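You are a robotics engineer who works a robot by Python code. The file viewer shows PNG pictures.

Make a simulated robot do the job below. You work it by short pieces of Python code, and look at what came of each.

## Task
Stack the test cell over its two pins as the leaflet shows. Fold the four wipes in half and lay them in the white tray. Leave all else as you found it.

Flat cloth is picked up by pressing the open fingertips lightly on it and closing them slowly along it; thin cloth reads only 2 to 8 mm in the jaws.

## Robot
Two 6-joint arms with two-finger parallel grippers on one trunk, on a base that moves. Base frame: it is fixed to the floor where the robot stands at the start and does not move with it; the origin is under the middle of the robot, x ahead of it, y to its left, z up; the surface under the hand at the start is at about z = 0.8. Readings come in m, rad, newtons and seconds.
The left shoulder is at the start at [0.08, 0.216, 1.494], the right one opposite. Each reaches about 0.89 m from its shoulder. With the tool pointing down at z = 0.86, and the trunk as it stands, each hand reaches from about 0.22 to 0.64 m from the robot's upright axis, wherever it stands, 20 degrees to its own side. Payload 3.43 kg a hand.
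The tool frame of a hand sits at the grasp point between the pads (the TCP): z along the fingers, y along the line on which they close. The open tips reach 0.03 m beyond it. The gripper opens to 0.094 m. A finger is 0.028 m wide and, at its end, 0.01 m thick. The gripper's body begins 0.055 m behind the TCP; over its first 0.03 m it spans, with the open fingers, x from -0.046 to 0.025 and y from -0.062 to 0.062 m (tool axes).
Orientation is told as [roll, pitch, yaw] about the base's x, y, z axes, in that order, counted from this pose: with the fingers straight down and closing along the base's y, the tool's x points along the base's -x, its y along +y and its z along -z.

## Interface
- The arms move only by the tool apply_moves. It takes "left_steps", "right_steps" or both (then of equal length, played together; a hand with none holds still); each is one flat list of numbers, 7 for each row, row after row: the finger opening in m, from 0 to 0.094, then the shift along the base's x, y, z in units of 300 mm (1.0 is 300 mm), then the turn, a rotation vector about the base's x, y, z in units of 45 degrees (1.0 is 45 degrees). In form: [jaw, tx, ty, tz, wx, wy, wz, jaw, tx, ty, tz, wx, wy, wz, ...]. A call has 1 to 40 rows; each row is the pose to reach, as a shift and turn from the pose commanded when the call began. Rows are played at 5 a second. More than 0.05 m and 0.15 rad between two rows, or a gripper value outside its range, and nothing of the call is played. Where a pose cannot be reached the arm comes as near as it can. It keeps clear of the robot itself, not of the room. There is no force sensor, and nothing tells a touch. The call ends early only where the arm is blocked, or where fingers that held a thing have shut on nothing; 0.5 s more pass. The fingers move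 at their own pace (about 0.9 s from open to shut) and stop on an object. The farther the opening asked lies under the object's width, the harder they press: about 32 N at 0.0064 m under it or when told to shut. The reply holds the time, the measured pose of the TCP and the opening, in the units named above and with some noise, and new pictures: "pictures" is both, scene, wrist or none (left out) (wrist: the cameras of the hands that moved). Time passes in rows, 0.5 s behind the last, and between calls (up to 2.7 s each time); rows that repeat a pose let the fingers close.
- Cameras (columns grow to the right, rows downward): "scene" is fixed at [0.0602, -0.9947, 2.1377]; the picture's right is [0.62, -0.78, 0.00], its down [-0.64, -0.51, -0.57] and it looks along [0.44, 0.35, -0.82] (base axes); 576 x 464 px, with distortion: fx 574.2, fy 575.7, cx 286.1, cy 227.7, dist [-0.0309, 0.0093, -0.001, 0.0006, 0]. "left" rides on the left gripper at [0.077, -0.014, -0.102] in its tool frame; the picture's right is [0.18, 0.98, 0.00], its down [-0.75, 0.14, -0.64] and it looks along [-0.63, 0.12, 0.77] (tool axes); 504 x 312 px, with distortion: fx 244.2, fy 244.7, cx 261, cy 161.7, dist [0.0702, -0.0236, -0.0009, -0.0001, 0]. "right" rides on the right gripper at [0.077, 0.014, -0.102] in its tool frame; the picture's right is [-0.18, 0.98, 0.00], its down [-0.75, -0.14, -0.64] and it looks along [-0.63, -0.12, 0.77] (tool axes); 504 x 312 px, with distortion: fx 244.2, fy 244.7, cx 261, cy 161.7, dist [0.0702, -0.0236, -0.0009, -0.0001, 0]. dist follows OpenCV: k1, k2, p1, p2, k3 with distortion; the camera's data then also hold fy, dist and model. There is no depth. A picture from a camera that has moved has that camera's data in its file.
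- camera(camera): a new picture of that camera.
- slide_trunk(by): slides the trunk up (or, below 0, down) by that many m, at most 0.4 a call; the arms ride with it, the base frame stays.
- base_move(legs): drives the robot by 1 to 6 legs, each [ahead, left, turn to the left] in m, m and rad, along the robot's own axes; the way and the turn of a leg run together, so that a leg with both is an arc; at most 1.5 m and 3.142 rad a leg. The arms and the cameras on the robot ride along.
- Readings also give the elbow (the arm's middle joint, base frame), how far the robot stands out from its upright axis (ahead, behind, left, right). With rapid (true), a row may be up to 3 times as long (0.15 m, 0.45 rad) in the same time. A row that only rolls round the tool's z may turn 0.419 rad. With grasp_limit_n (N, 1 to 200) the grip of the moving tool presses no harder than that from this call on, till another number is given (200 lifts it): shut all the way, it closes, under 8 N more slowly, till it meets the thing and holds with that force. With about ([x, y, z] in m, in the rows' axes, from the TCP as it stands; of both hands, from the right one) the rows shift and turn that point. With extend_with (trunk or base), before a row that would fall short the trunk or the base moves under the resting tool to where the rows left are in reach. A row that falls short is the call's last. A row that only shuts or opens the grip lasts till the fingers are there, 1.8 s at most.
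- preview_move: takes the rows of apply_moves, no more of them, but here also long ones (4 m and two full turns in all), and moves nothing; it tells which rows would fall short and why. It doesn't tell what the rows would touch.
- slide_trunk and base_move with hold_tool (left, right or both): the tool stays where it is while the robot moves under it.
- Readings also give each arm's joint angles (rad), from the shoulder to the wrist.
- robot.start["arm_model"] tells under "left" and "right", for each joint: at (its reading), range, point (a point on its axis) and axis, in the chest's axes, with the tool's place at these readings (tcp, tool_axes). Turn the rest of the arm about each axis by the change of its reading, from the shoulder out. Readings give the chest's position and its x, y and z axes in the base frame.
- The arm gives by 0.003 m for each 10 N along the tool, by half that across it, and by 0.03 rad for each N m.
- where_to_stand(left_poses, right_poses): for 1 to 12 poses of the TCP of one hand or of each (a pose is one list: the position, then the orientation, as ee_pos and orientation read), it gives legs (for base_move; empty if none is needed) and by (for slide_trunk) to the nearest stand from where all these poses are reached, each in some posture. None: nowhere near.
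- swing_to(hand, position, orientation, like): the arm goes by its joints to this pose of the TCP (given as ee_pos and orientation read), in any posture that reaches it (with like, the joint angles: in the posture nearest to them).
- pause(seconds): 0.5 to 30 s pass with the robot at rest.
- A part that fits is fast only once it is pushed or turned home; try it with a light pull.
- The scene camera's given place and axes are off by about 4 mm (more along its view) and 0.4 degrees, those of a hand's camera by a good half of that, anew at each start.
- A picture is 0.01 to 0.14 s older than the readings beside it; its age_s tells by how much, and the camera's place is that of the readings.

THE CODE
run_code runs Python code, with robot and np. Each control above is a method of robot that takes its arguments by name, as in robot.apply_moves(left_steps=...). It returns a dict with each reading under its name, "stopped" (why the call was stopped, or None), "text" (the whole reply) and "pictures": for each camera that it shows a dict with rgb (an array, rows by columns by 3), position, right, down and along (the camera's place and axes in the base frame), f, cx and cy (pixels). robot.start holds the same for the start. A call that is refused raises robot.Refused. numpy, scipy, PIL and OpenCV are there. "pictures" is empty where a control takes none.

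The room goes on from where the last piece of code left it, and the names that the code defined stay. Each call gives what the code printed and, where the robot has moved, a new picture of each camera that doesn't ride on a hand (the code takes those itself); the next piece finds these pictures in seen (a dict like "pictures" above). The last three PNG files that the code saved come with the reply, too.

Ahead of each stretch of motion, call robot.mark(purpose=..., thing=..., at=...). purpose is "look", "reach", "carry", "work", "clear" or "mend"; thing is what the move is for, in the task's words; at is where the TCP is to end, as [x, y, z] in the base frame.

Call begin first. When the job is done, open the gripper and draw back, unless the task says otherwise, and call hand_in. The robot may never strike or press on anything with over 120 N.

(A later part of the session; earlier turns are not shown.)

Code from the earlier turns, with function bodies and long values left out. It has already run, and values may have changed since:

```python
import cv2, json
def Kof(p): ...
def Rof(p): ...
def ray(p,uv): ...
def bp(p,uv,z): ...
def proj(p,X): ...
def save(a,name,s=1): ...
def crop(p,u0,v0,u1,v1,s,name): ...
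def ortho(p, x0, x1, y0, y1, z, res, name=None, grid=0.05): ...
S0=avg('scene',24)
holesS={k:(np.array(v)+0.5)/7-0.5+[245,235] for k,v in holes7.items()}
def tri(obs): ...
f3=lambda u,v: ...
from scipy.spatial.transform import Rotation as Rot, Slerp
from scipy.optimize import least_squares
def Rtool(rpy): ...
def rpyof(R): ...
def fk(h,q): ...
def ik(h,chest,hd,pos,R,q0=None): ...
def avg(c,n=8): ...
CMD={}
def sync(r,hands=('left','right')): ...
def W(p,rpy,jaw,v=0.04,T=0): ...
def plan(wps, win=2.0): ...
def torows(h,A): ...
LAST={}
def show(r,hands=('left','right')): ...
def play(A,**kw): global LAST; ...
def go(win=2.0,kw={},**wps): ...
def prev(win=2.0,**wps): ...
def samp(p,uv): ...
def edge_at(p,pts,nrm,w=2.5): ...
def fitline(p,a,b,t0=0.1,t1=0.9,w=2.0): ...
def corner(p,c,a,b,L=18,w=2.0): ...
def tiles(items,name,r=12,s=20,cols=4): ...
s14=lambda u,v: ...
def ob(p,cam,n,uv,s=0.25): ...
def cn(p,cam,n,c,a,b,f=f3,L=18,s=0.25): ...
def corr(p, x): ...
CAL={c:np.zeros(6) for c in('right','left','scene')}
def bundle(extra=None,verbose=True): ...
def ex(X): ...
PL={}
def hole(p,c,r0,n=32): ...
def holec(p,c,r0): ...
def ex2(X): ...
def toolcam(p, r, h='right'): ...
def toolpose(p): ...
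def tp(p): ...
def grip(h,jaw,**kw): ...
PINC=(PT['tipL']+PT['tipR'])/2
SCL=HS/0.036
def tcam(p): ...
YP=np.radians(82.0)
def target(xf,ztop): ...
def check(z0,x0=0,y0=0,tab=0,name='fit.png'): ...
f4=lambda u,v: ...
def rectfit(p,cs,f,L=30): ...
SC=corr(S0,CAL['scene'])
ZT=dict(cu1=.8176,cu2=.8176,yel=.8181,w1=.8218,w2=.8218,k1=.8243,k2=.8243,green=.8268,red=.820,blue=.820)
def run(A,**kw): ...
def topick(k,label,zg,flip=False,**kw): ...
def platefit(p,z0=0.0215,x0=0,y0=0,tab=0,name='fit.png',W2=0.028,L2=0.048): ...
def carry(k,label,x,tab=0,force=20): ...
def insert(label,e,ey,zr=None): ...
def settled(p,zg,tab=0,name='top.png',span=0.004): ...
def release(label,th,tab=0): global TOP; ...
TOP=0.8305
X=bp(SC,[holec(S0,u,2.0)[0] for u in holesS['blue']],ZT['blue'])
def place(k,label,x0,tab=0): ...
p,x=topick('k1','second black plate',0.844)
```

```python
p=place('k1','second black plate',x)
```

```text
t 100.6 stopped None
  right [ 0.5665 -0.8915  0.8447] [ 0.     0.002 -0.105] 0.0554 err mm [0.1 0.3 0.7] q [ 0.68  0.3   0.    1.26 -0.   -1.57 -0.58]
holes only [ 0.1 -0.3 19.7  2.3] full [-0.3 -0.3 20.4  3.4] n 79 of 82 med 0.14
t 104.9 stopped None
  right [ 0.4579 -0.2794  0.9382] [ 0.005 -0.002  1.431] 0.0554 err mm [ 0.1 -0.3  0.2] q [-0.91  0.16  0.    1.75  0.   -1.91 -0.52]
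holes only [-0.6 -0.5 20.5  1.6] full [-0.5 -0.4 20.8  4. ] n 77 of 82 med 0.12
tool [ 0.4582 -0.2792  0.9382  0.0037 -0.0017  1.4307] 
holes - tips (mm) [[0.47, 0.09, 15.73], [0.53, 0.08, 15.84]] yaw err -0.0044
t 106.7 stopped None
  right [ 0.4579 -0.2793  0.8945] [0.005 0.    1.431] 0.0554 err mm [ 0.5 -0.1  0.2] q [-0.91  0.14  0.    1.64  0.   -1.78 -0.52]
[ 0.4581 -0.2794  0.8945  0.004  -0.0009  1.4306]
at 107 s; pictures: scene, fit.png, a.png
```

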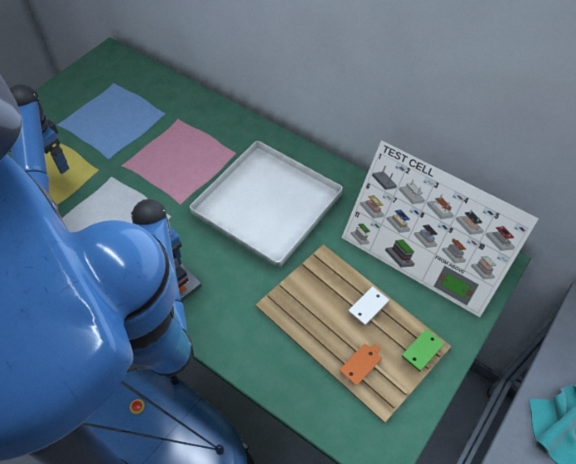

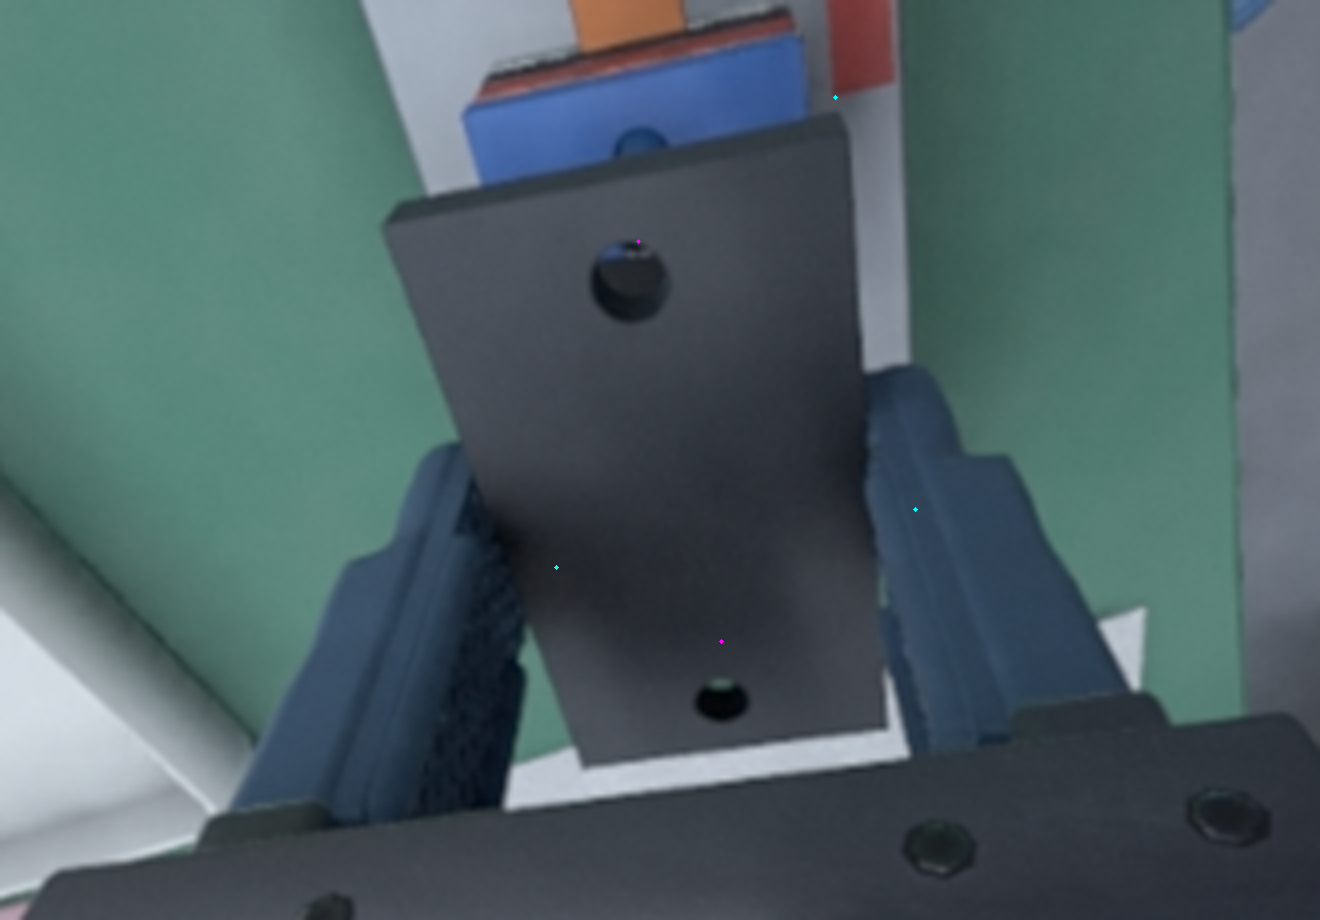

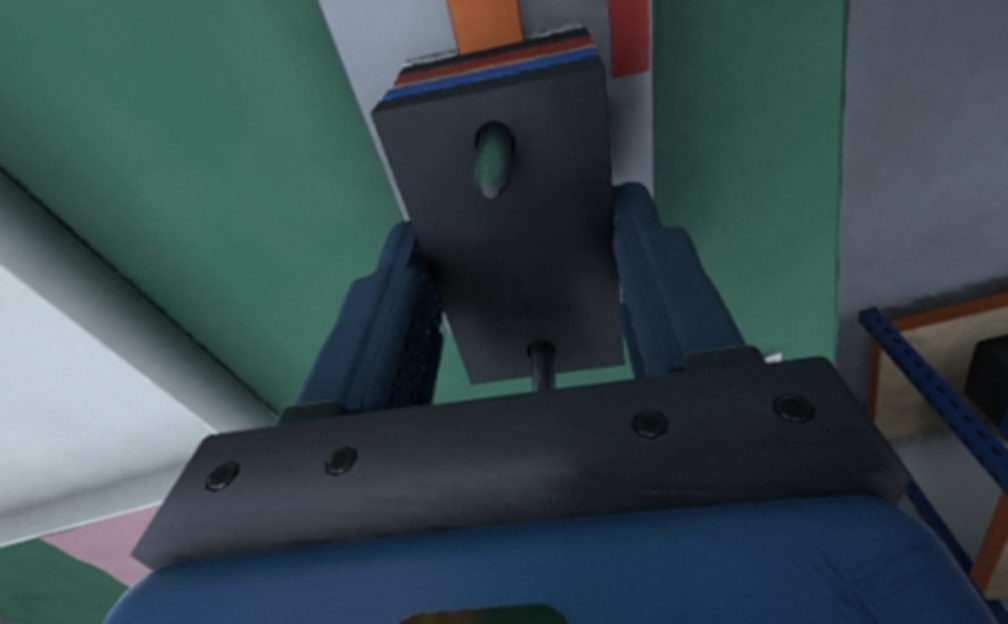

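```python
p=release('second black plate',0.010)
p,x=topick('cu2','second copper plate',0.8422)
```

```text
t 107.7 stopped None
  right [ 0.4572 -0.279   0.8946] [ 0.005 -0.002  1.431] 0.0723 err mm [-0.2  0.2  0.3] q [-0.91  0.14  0.    1.64  0.   -1.78 -0.52]
settled [ 0.4576 -0.2787  0.8702  1.4273 -0.0007  0.001 ] inliers 50 of 54 expected 0.8697715498639997
t 112.1 stopped None
  right [ 0.5761 -0.8082  0.8418] [-0.004  0.    -0.099] 0.0723 err mm [-0.1 -0.2 -0.4] q [ 0.51  0.18  0.    1.42 -0.   -1.6  -0.41]
holes only [-0.5  0.5 24.5  6.1] full [-0.9  0.3 24.8  4.1] n 76 of 78 med 0.16
top z 0.8169574939229503
at 112 s; pictures: scene, top.png, fit.png
```

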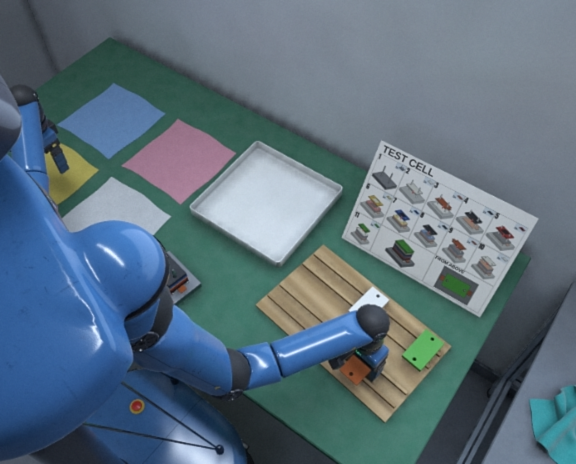

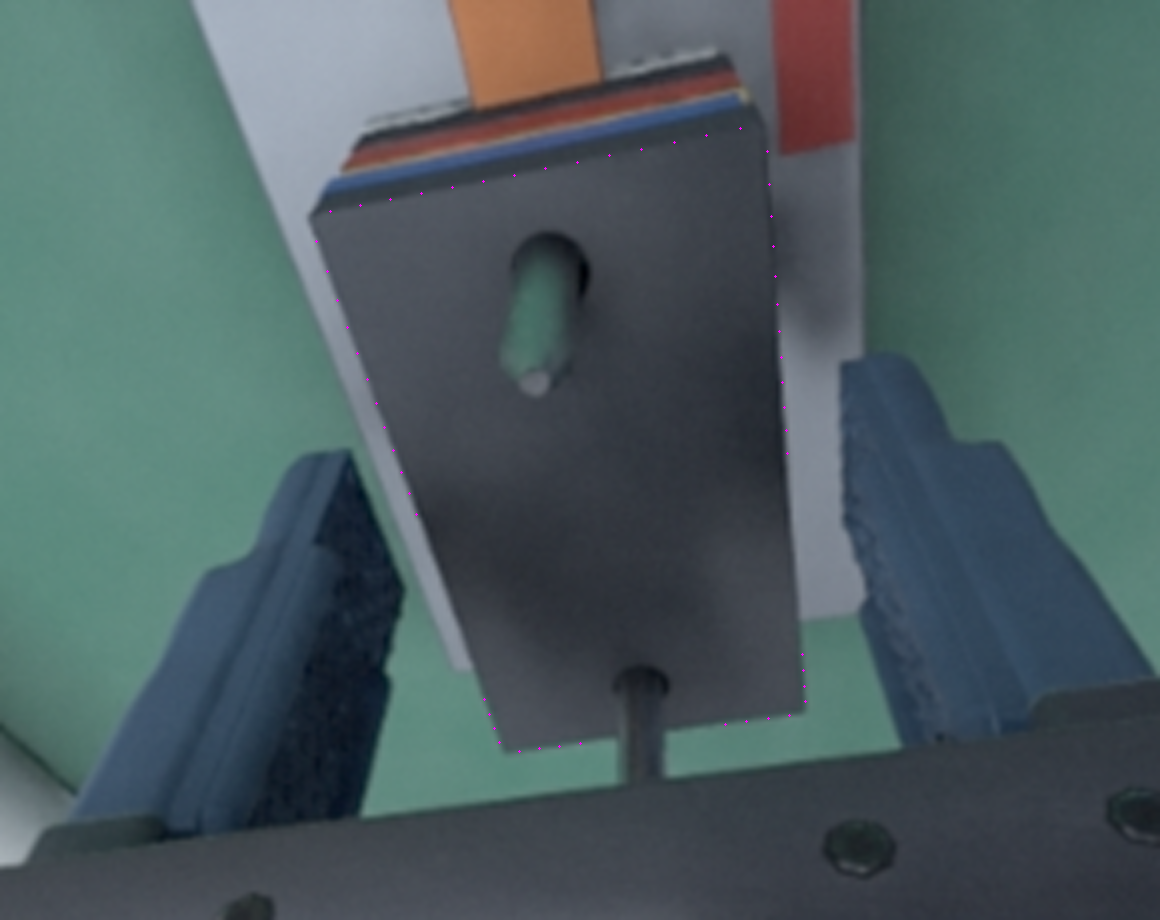

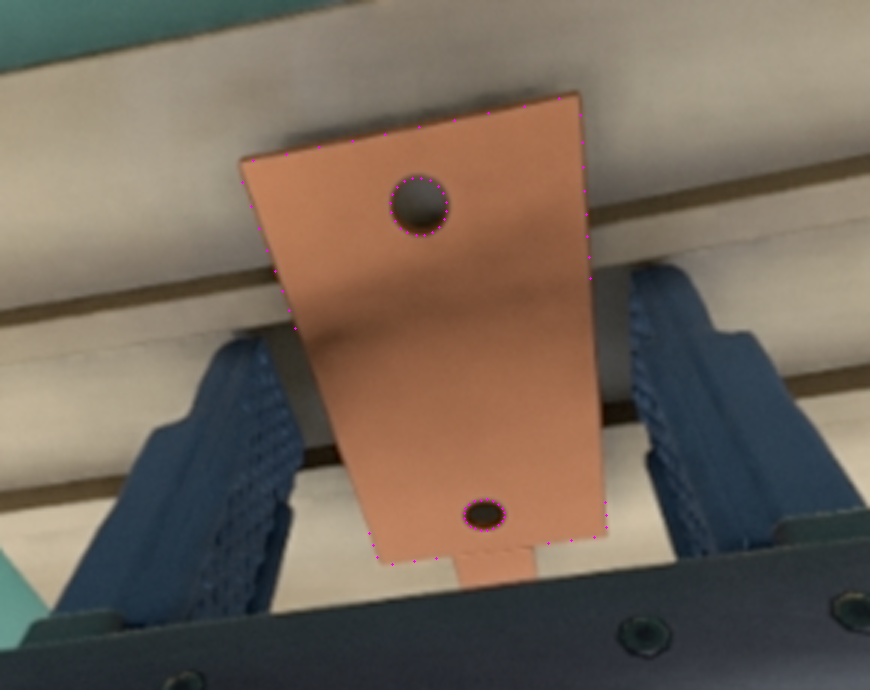

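```python
def place(k,label,x0,tab=0,force=28):
    global lastchk
    p,x,e,ey=lastchk=carry(k,label,x0,tab,force=force)
    assert np.linalg.norm(e[:2])<0.001 and abs(ey)<0.008 and abs(x[2]-x0[2])<0.0015, 'check the hold'
    p=insert(label,e*0.8,ey*0.8); save(p['rgb'],'a.png',2); return p
p=place('cu2','second copper plate',x,-1,20)
```

```text
t 113.5 stopped None
  right [ 0.5759 -0.8076  0.8425] [ 0.    -0.003 -0.099] 0.0556 err mm [-0.3  0.4  0.3] q [ 0.52  0.18  0.    1.42  0.   -1.6  -0.41]
holes only [-0.7 -0.3 24.9  2.4] full [-1.1 -0.4 25.2  1.6] n 76 of 78 med 0.15
t 117.6 stopped None
  right [ 0.4574 -0.2798  0.9385] [0.    0.    1.429] 0.0556 err mm [-0.2  0.1  0.5] q [-0.91  0.16  0.    1.75 -0.   -1.92 -0.52]
holes only [-0.8 -0.4 25.3  0.5] full [-1.  -0.4 25.3  2.9] n 73 of 78 med 0.11
tool [ 0.4575 -0.2799  0.9385 -0.0019  0.0008  1.4299] 
holes - tips (mm) [[-0.08, -0.07, 11.58], [-0.03, -0.07, 11.51]] yaw err -0.0042
t 119.4 stopped None
  right [ 0.4573 -0.2804  0.9044] [0.    0.002 1.429] 0.0556 err mm [-0.3 -0.5 -0.3] q [-0.91  0.14  0.    1.67 -0.   -1.81 -0.52]
[ 0.4575 -0.2804  0.9044 -0.0015  0.0014  1.4292]
at 119 s; pictures: scene, fit.png, a.png
```

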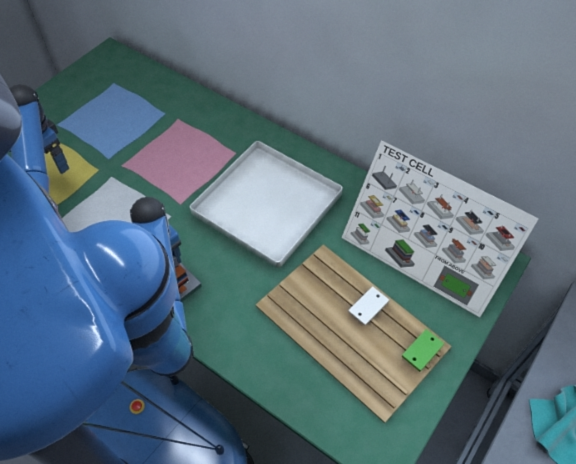

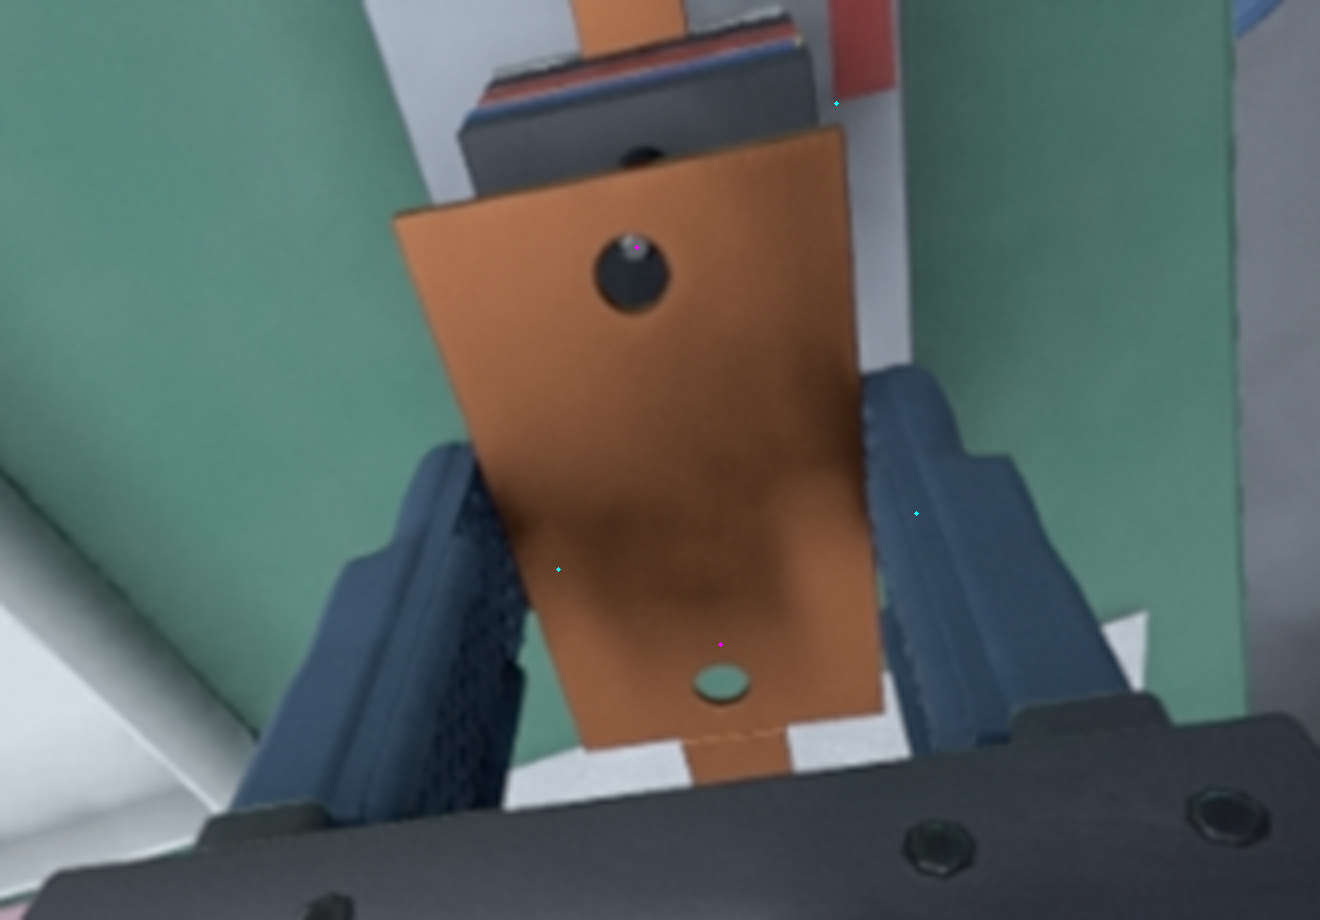

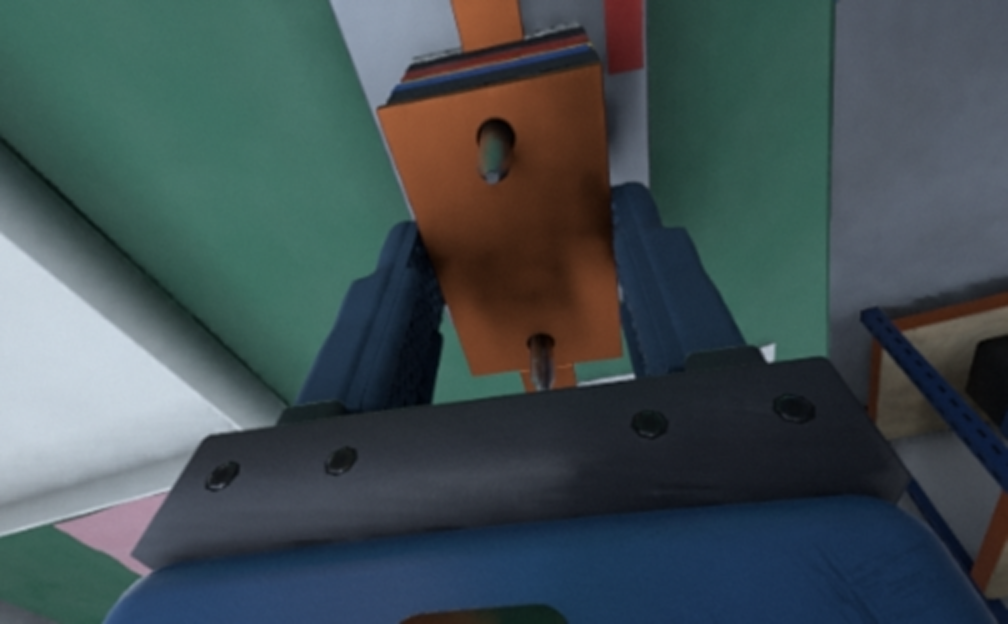

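```python
p=release('second copper plate',0.003,1)
p,x=topick('w2','second white plate',0.8435)
```

```text
t 120.2 stopped None
  right [ 0.4574 -0.2802  0.9053] [0.    0.002 1.429] 0.0715 err mm [-0.2 -0.3  0.6] q [-0.91  0.14  0.    1.67 -0.   -1.81 -0.52]
settled [ 0.458  -0.2795  0.8732  1.4306  0.0025  0.0035] inliers 41 of 54 expected 0.8731823486487753
t 124.3 stopped None
  right [ 0.7171 -0.7363  0.8436] [-0.002  0.    -0.103] 0.0715 err mm [ 0.1 -0.2  0.1] q [ 0.26  0.53  0.    0.89 -0.   -1.43 -0.16]
holes only [ 0.4  0.4 21.   1.2] full [ 0.2  0.3 21.   1.2] n 82 of 82 med 0.08
top z 0.8224820358912999
at 124 s; pictures: scene, top.png, fit.png
```

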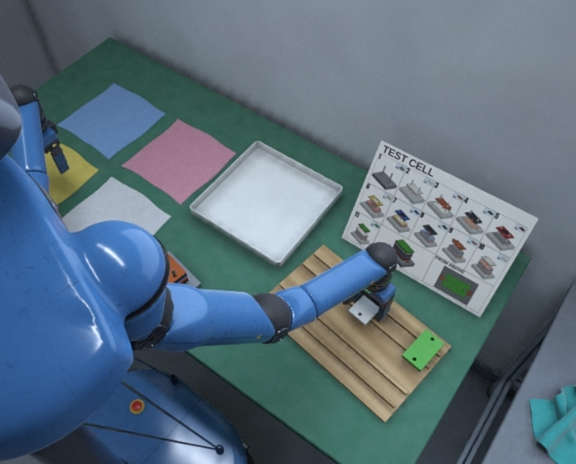

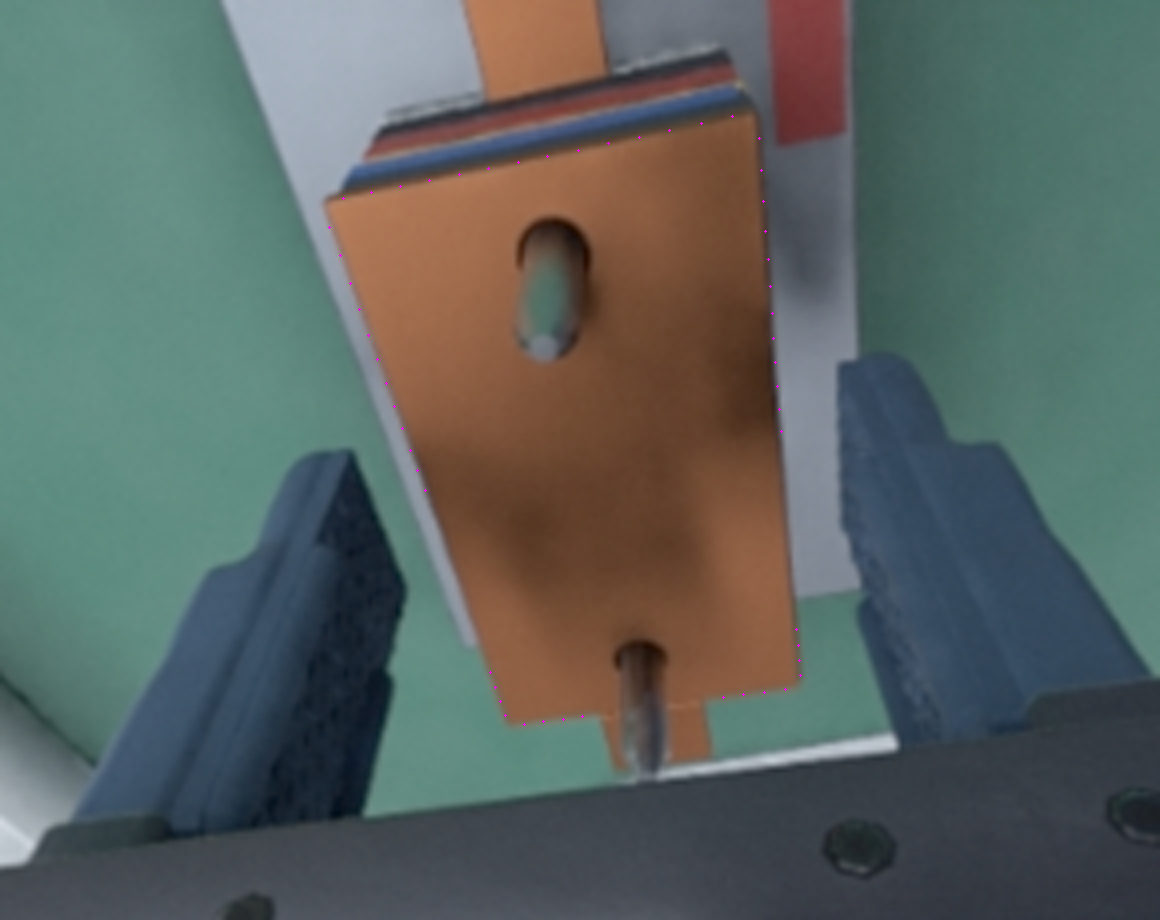

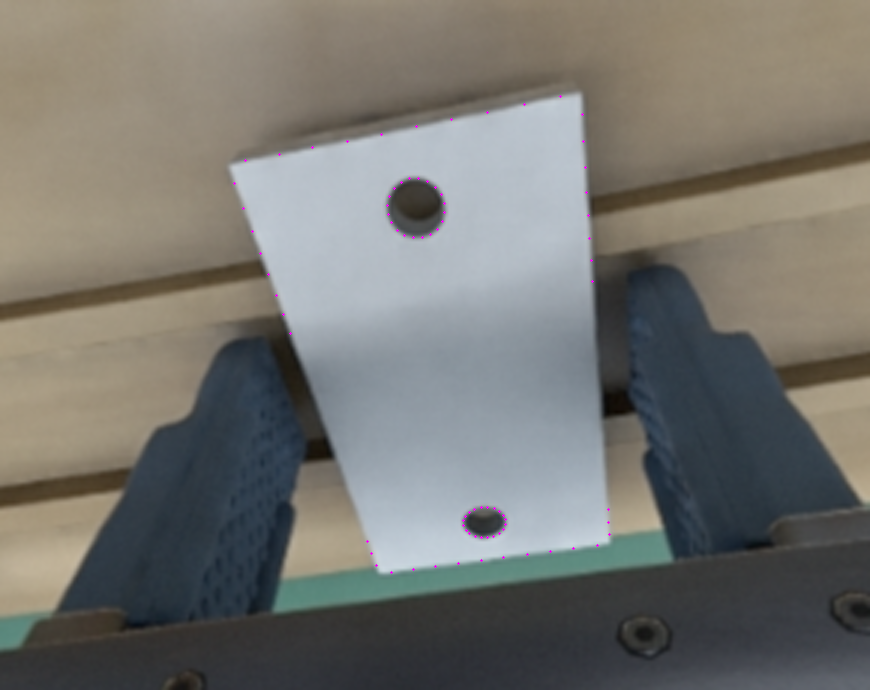

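```python
p=place('w2','second white plate',x,0,22)
# reach test for the green plate, nothing moves
g=PL['green'][0]
for z in (0.845,0.847,0.85): print(z,ik('right',np.array(LAST['chest position']),-0.0025,[g[0],g[1],z],Rtool([0,0,-0.103])))
print(robot.preview_move(right_steps=torows('right',[np.r_[0.46,-0.32,0.945,0,0,YP,0.072],np.r_[g[0],g[1],0.91,0,0,-0.103,0.072],np.r_[g[0],g[1],0.846,0,0,-0.103,0.072]]))['text'])
```

```text
t 126.2 stopped None
  right [ 0.717  -0.7357  0.8432] [-0.002 -0.002 -0.103] 0.0554 err mm [-0.   0.4 -0.3] q [ 0.26  0.53  0.    0.9  -0.   -1.43 -0.15]
holes only [-0.4 -0.4 20.7  1.8] full [-0.6 -0.3 20.7  1.1] n 82 of 82 med 0.12
t: 128.6
left_ee_pos: [0.4872, 0.1946, 0.9503]
left_orientation: [0.0, 0.002, 0.002]
left_opening: 0.0941
left_joint angles: [0.916, 0.312, 0.0, 1.581, 0.0, -1.894, -0.916]
left_elbow: [0.297, -0.054, 1.09]
right_ee_pos: [0.5895, -0.542, 0.9308]
right_orientation: [0.0, 0.0, 0.676]
right_opening: 0.0322
right_joint angles: [-0.154, 0.098, 0.0, 1.808, 0.0, -1.906, -0.52]
right_elbow: [0.28, -0.59, 1.067]
right joints allow a turn about the tool's z of: [3.491, -2.443]
trunk travel left (down, up): [-0.755, 0.085]
robot x, y, heading: [0.1281, -0.3854, 0.004]
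stands out: [0.51, 0.39, 0.64, 0.38]
chest position: [0.1293, -0.3865, 1.4235]
chest axes: [[1.0, 0.0024, -0.0007], [-0.0024, 1.0, 0.0004], [0.0007, -0.0004, 1.0]]
stopped in row 9 (right hand): the held thing left the tool; the commanded pose is now the measured one
t 128.6 stopped stopped in row 9 (right hand): the held thing left the tool; the commanded pose is now the measured one
  right [ 0.5895 -0.542   0.9308] [0.    0.    0.676] 0.0322 err mm [ 131.8 -262.5   -7.2] q [-0.15  0.1   0.    1.81  0.   -1.91 -0.52]
Traceback (most recent call last):
  File "code37", line 4, in place
    p,x,e,ey=lastchk=carry(k,label,x0,tab,force=force)
                     ~~~~~^^^^^^^^^^^^^^^^^^^^^^^^^^^^
  File "code24", line 40, in carry
    r=run(plan(dict(right=wr)))
  File "code23", line 10, in run
    return play(A,**kw)
  File "code5", line 58, in play
    if r['stopped']: raise RuntimeError('stopped: '+str(r['stopped']))
                     ^^^^^^^^^^^^^^^^^^^^^^^^^^^^^^^^^^^^^^^^^^^^^^^^^
RuntimeError: stopped: stopped in row 9 (right hand): the held thing left the tool; the commanded pose is now the measured one
at 129 s; pictures: scene
```

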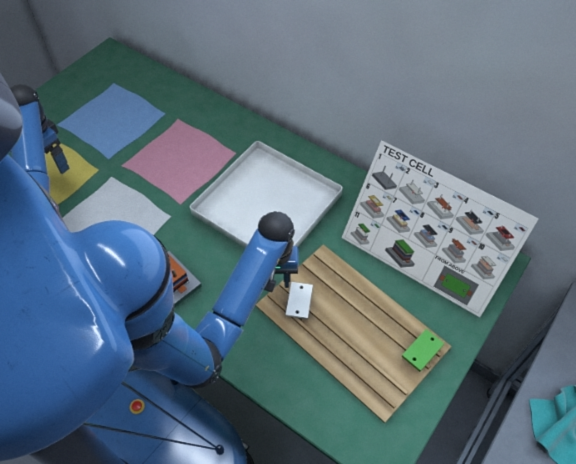

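```python
sync(LAST,['right']); CMD['right'][6]=0.0
S2=avg('scene',10); Vk=avg('right',5)
crop(S2,250,260,340,340,12,'s.png'); save(Vk['rgb'],'a.png',3)
ortho(corr(S2,CAL['scene']),0.5,0.72,-0.72,-0.46,0.822,0.00025,'o.png',0.02)
print(tp(Vk))
```

```text
[ 0.5888 -0.5414  0.9317  0.0009 -0.0009  0.6761]
at 129 s; pictures: s.png, a.png, o.png
```

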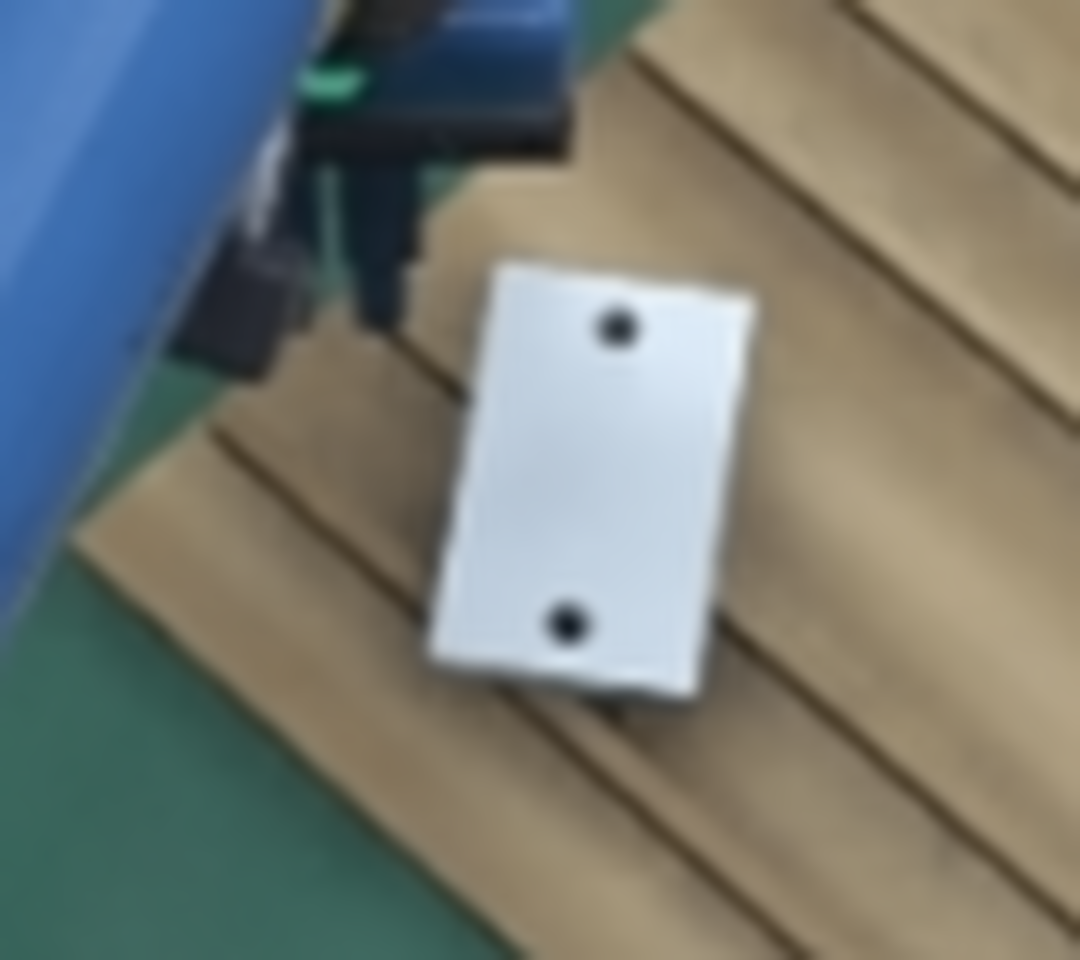

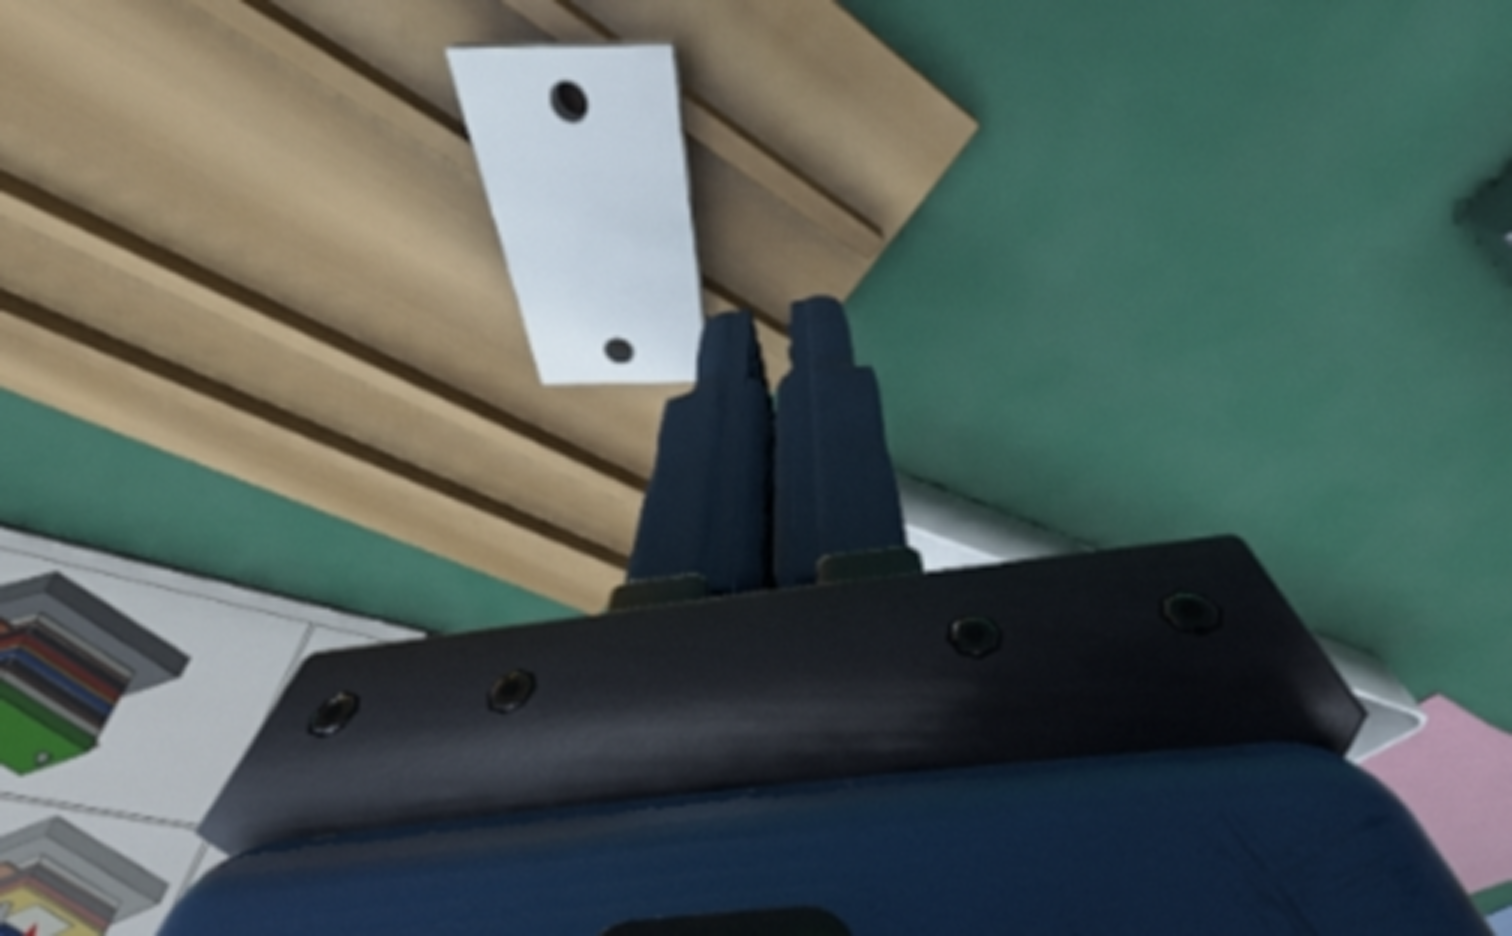

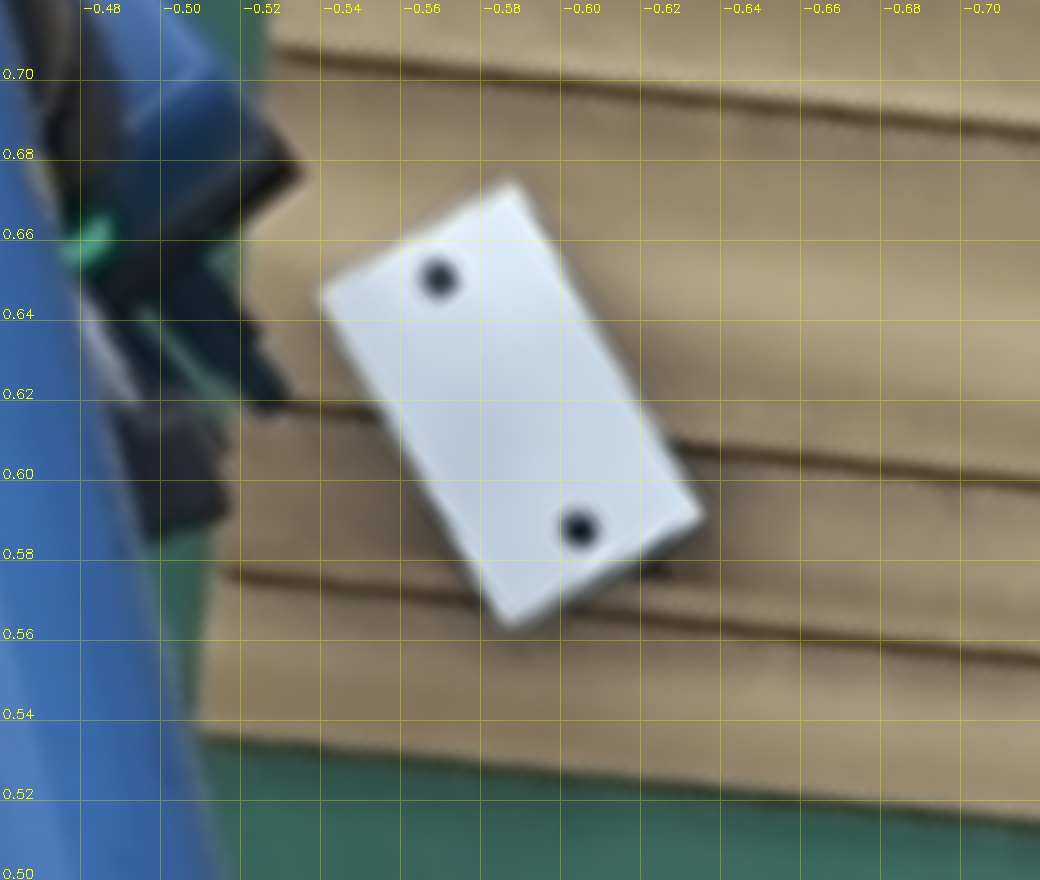

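```python
qk=corr(Vk,CAL['right']); q2=corr(S2,CAL['scene'])
cs=[(446,47),(673,44),(707,381),(541,384)]
uk=[corner(Vk,f3(*cs[i]),f3(*cs[i-1]),f3(*cs[(i+1)%4]),30) for i in(0,1,3)]+[holec(Vk,f3(569,101),6.5)[0],holec(Vk,f3(619,350),4.5)[0]]
Pm=np.array([[-.048,-.028,0],[-.048,.028,0],[.048,-.028,0],[-.036,0,0],[.036,0,0]])*SCL
s12=lambda u,v:((u+.5)/12-.5+250,(v+.5)/12-.5+260)
us=[holec(S2,s12(568,624),2)[0],holec(S2,s12(618,329),2)[0]]
def Mw(x,P): return P@Rot.from_euler('xyz',x[3:]).as_matrix().T+x[:3]
s=least_squares(lambda x:np.r_[(proj(qk,Mw(x,Pm))-uk).ravel(),(proj(q2,Mw(x,Pm[3:]))-us).ravel()],[0.619,-0.587,0.822,0,0,0.52],x_scale=1e-3)
xw=s.x; print(xw,s.fun.round(2))
x0,x1,y0,y1,res=0.55,0.69,-0.66,-0.50,0.00015
a=ortho(qk,x0,x1,y0,y1,0.8138,res,None,0.01)
def o2(P): return np.round(np.c_[(y1-P[:,1])/res,(x1-P[:,0])/res]).astype(np.int32)
cv2.polylines(a,[o2(Mw(xw,np.array([[-.048,-.028,0],[-.048,.028,0],[.048,.028,0],[.048,-.028,0]])))],True,(0,255,255),1)
for sy in(1,-1):
    cv2.polylines(a,[o2(Mw(xw,np.array([[-.014,sy*.028,0],[.014,sy*.028,0],[.014,sy*.043,0],[-.014,sy*.043,0]])))],True,(255,0,0),1)
save(a,'o.png')
crop(Vk,0,160,130,312,8,'leaf2.png')
```

```text
[ 0.6191 -0.5873  0.8217 -0.0189 -0.0037  0.5139] [-0.14 -0.11 -0.17  0.09 -0.01  0.02  0.3   0.02  0.07 -0.01  0.08  0.1  -0.01 -0.07]
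at 129 s; pictures: o.png, leaf2.png
```

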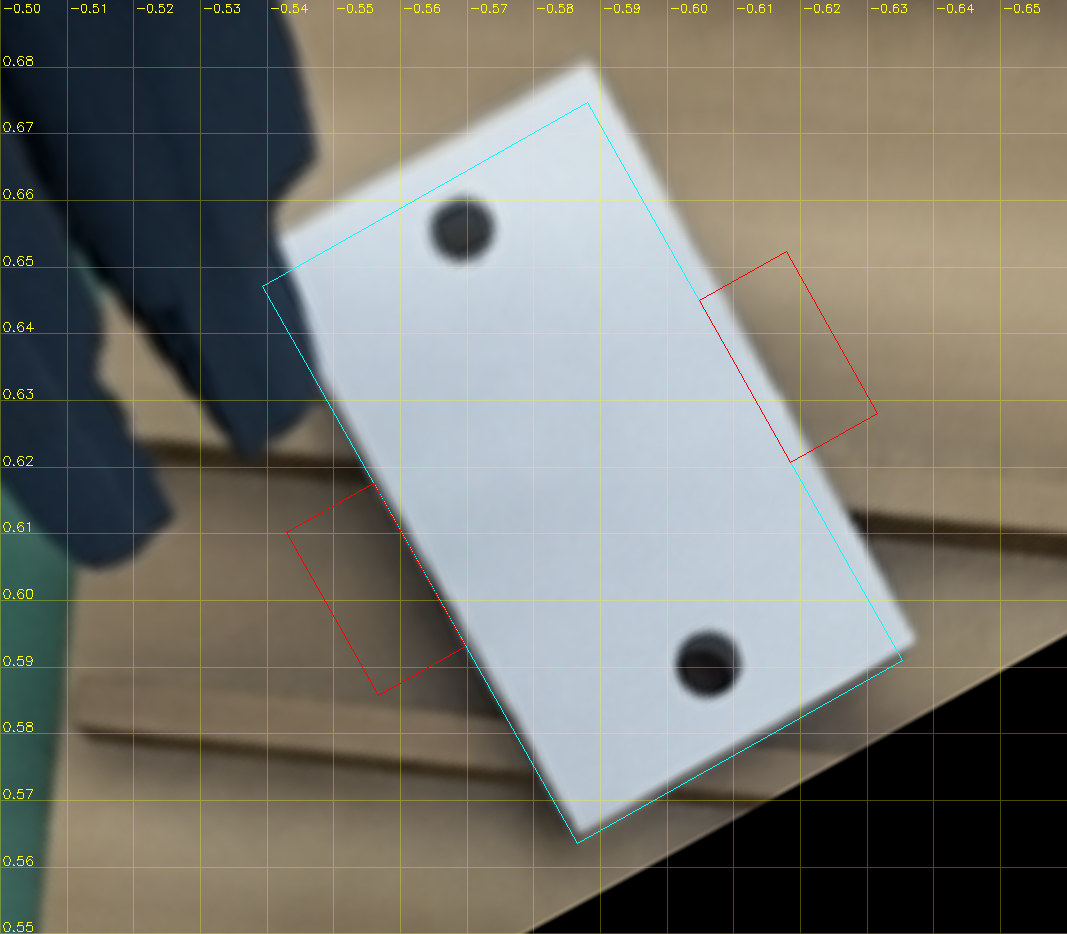

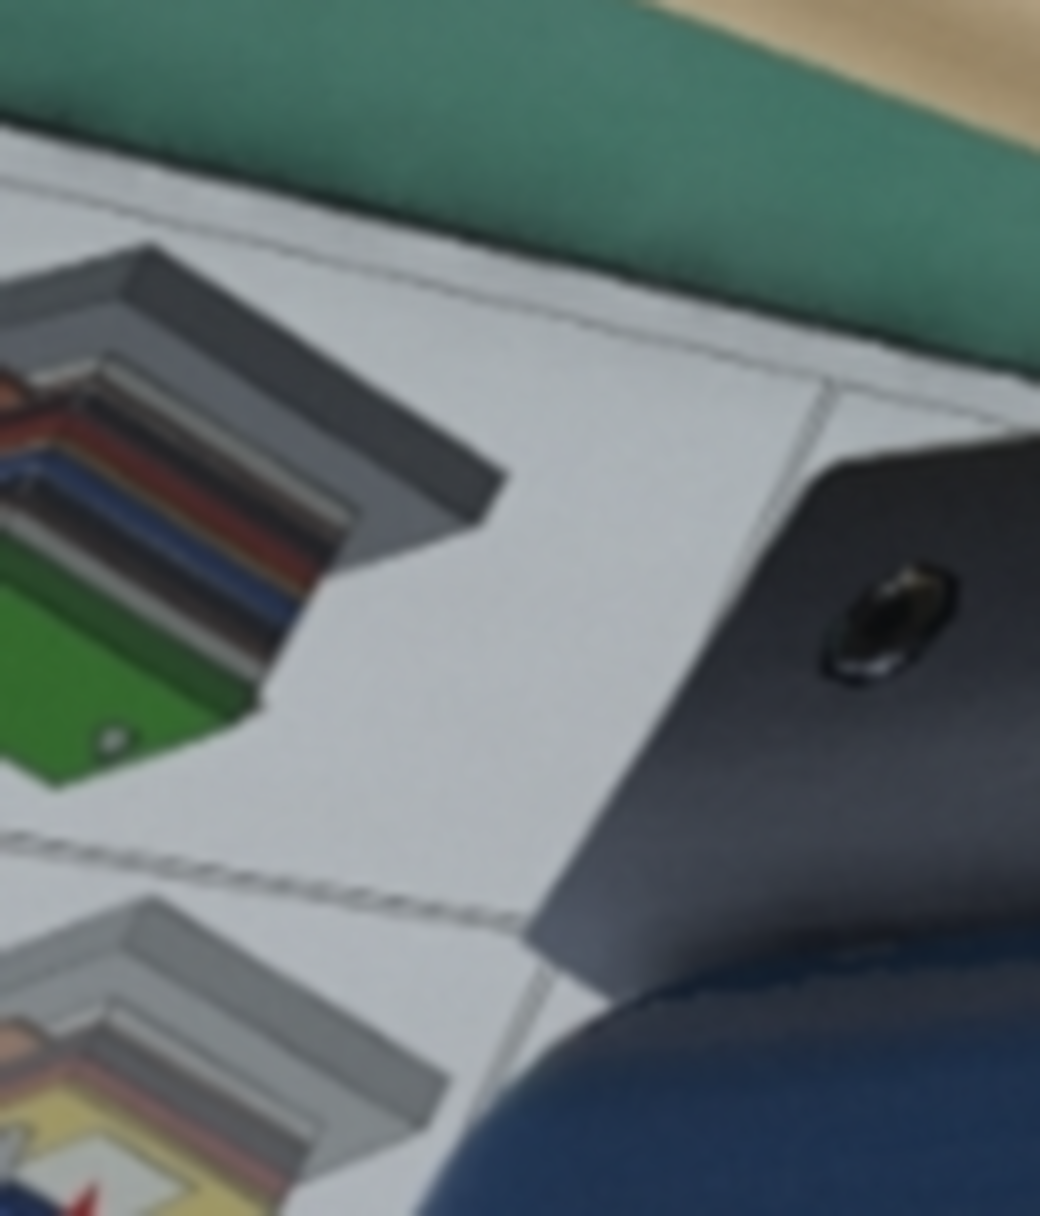

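```python
y=xw[5]; g=np.r_[xw[:2]+0.0025*np.array([np.cos(y),np.sin(y)]),0.8435]
robot.mark(purpose='mend',thing='second white plate',at=g.tolist())
r=go(right=[W(g+[-0.004,0.006,0.06],y,0.068,0.02,4),W(g+[0,0,0.02],y,0.068,0.02),W(g,y,0.068,0.009)],kw=dict(grasp_limit_n=200))
p=avg('right',4); x=platefit(p,0.0215,0.0025)
```

```text
t 132.0 stopped None
  right [ 0.621  -0.5859  0.844 ] [0.002 0.004 0.511] 0.0668 err mm [-0.2  0.2  0.5] q [-0.04  0.16  0.    1.46  0.   -1.62 -0.48]
holes only [ 2.9 -0.2 21.  -1.6] full [ 2.5 -0.2 21.5 -3.9] n 82 of 82 med 0.11
at 132 s; pictures: scene, fit.png
```

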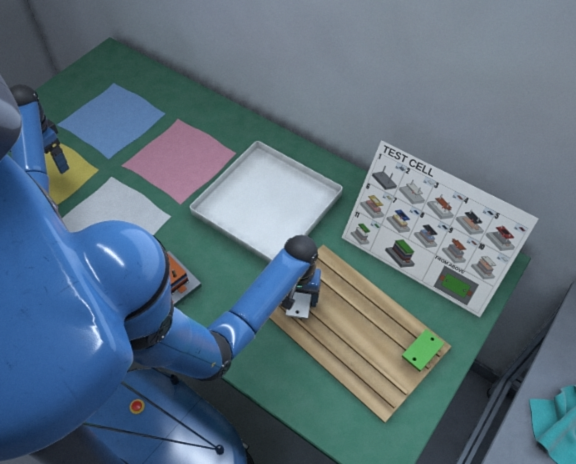

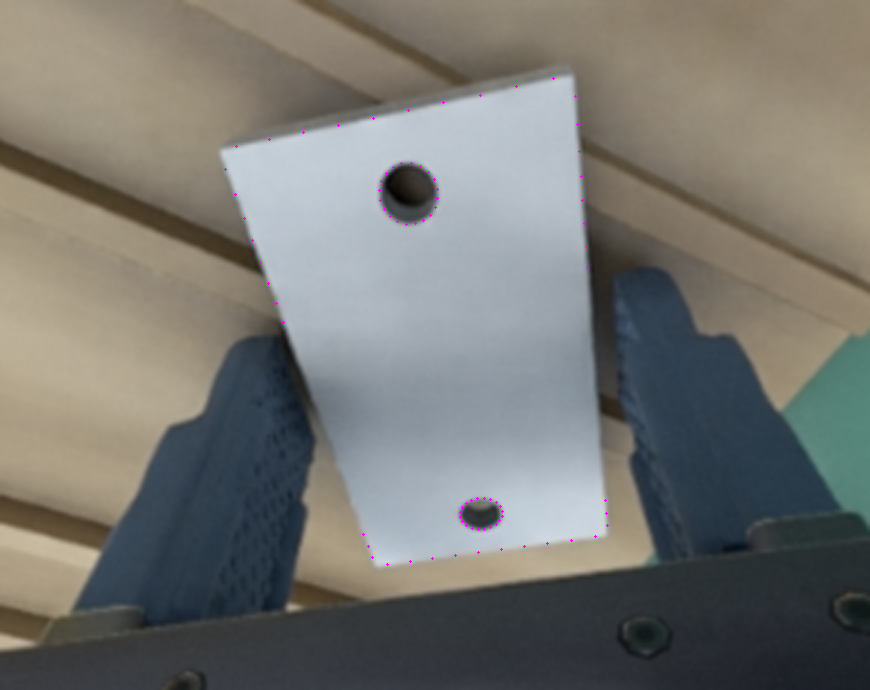

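```python
def carry(k,label,x,tab=0,force=200,v=0.035):
    r=grip('right',0.0,grasp_limit_n=force)
    assert 0.051<r['right_opening']<0.058
    p=avg('right',4); x=platefit(p,x[2],x[0],0,tab,None)
    R=Rtool([0,0,YP+x[5]]); tg=np.array([PINC[0],PINC[1],0])-R@x[:3]; tg[2]=0.938; yw=YP+x[5]
    c=CMD['right'][:3].copy(); y=CMD['right'][5]
    robot.mark(purpose='carry',thing=label,at=[tg[0],tg[1],TOP+0.0345])
    e=np.array([0.48,-0.375,0.949]); m=c+(e-c)*0.5; m[2]=0.915
    wr=[W(c+[0,0,0.03],y,0,0.014),W(m,y+(yw-y)*0.45,0,v),W(e,y+(yw-y)*0.93,0,v),W(tg+[0,0,0.006],yw,0,0.025),W(tg,yw,0,0.006)]
    r=run(plan(dict(right=wr),win=2.5))
    return check(x[2],x[0],x[1],tab)
p=place('w2','second white plate',x,0,200)
g=PL['green'][0]
for z in (0.843,0.85): print(z,ik('right',np.array(LAST['chest position']),-0.0025,[g[0],g[1],z],Rtool([0,0,-0.103])))
print(robot.preview_move(right_steps=torows('right',[np.r_[0.46,-0.32,0.945,0,0,YP,0.072],np.r_[g[0],g[1],0.91,0,0,-0.103,0.072],np.r_[g[0],g[1],0.843,0,0,-0.103,0.072]]))['text'])
```

```text
t 133.1 stopped None
  right [ 0.6212 -0.5859  0.844 ] [ 0.002 -0.002  0.511] 0.0551 err mm [-0.   0.2  0.5] q [-0.03  0.16  0.    1.46  0.   -1.62 -0.48]
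holes only [ 3.1 -0.3 20.7  0.5] full [ 2.8 -0.3 21.2 -1.8] n 82 of 82 med 0.09
t 137.0 stopped None
  right [ 0.458  -0.2759  0.9382] [ 0.004 -0.002  1.424] 0.0551 err mm [-0.2  0.2  0.2] q [-0.91  0.17  0.    1.74  0.   -1.91 -0.51]
holes only [ 3.4 -0.3 20.2  0.3] full [ 2.8 -0.3 21.2 -1.6] n 80 of 82 med 0.13
tool [ 0.4582 -0.2759  0.9381  0.0025 -0.0015  1.4242] 
holes - tips (mm) [[-0.13, 0.14, 15.16], [0.01, 0.12, 15.25]] yaw err -0.0054
t 138.7 stopped None
  right [ 0.4581 -0.276   0.9084] [ 0.003 -0.002  1.433] 0.0551 err mm [-0.1  0.1  0.7] q [-0.91  0.16  0.    1.66  0.   -1.82 -0.52]
[ 0.4584 -0.276   0.9084  0.0025 -0.0018  1.433 ]
0.843 (array([ 0.5559,  0.8911,  0.    ,  0.2178,  0.    , -1.1017, -0.4553]), np.float64(0.004394753083026004))
0.85 (array([ 0.5559,  0.9006,  0.    ,  0.2178,  0.    , -1.1166, -0.4553]), np.float64(0.0011004364793590735))
right hand would fall short: row 3 (row 3: the arm is stretched; short by 0.005 m and 0.0 rad; the last pose is in reach with the trunk moved by -0.15 m; with extend_with the robot looks for a place from which the rows are in reach)
at 139 s; pictures: scene, fit.png, a.png
```

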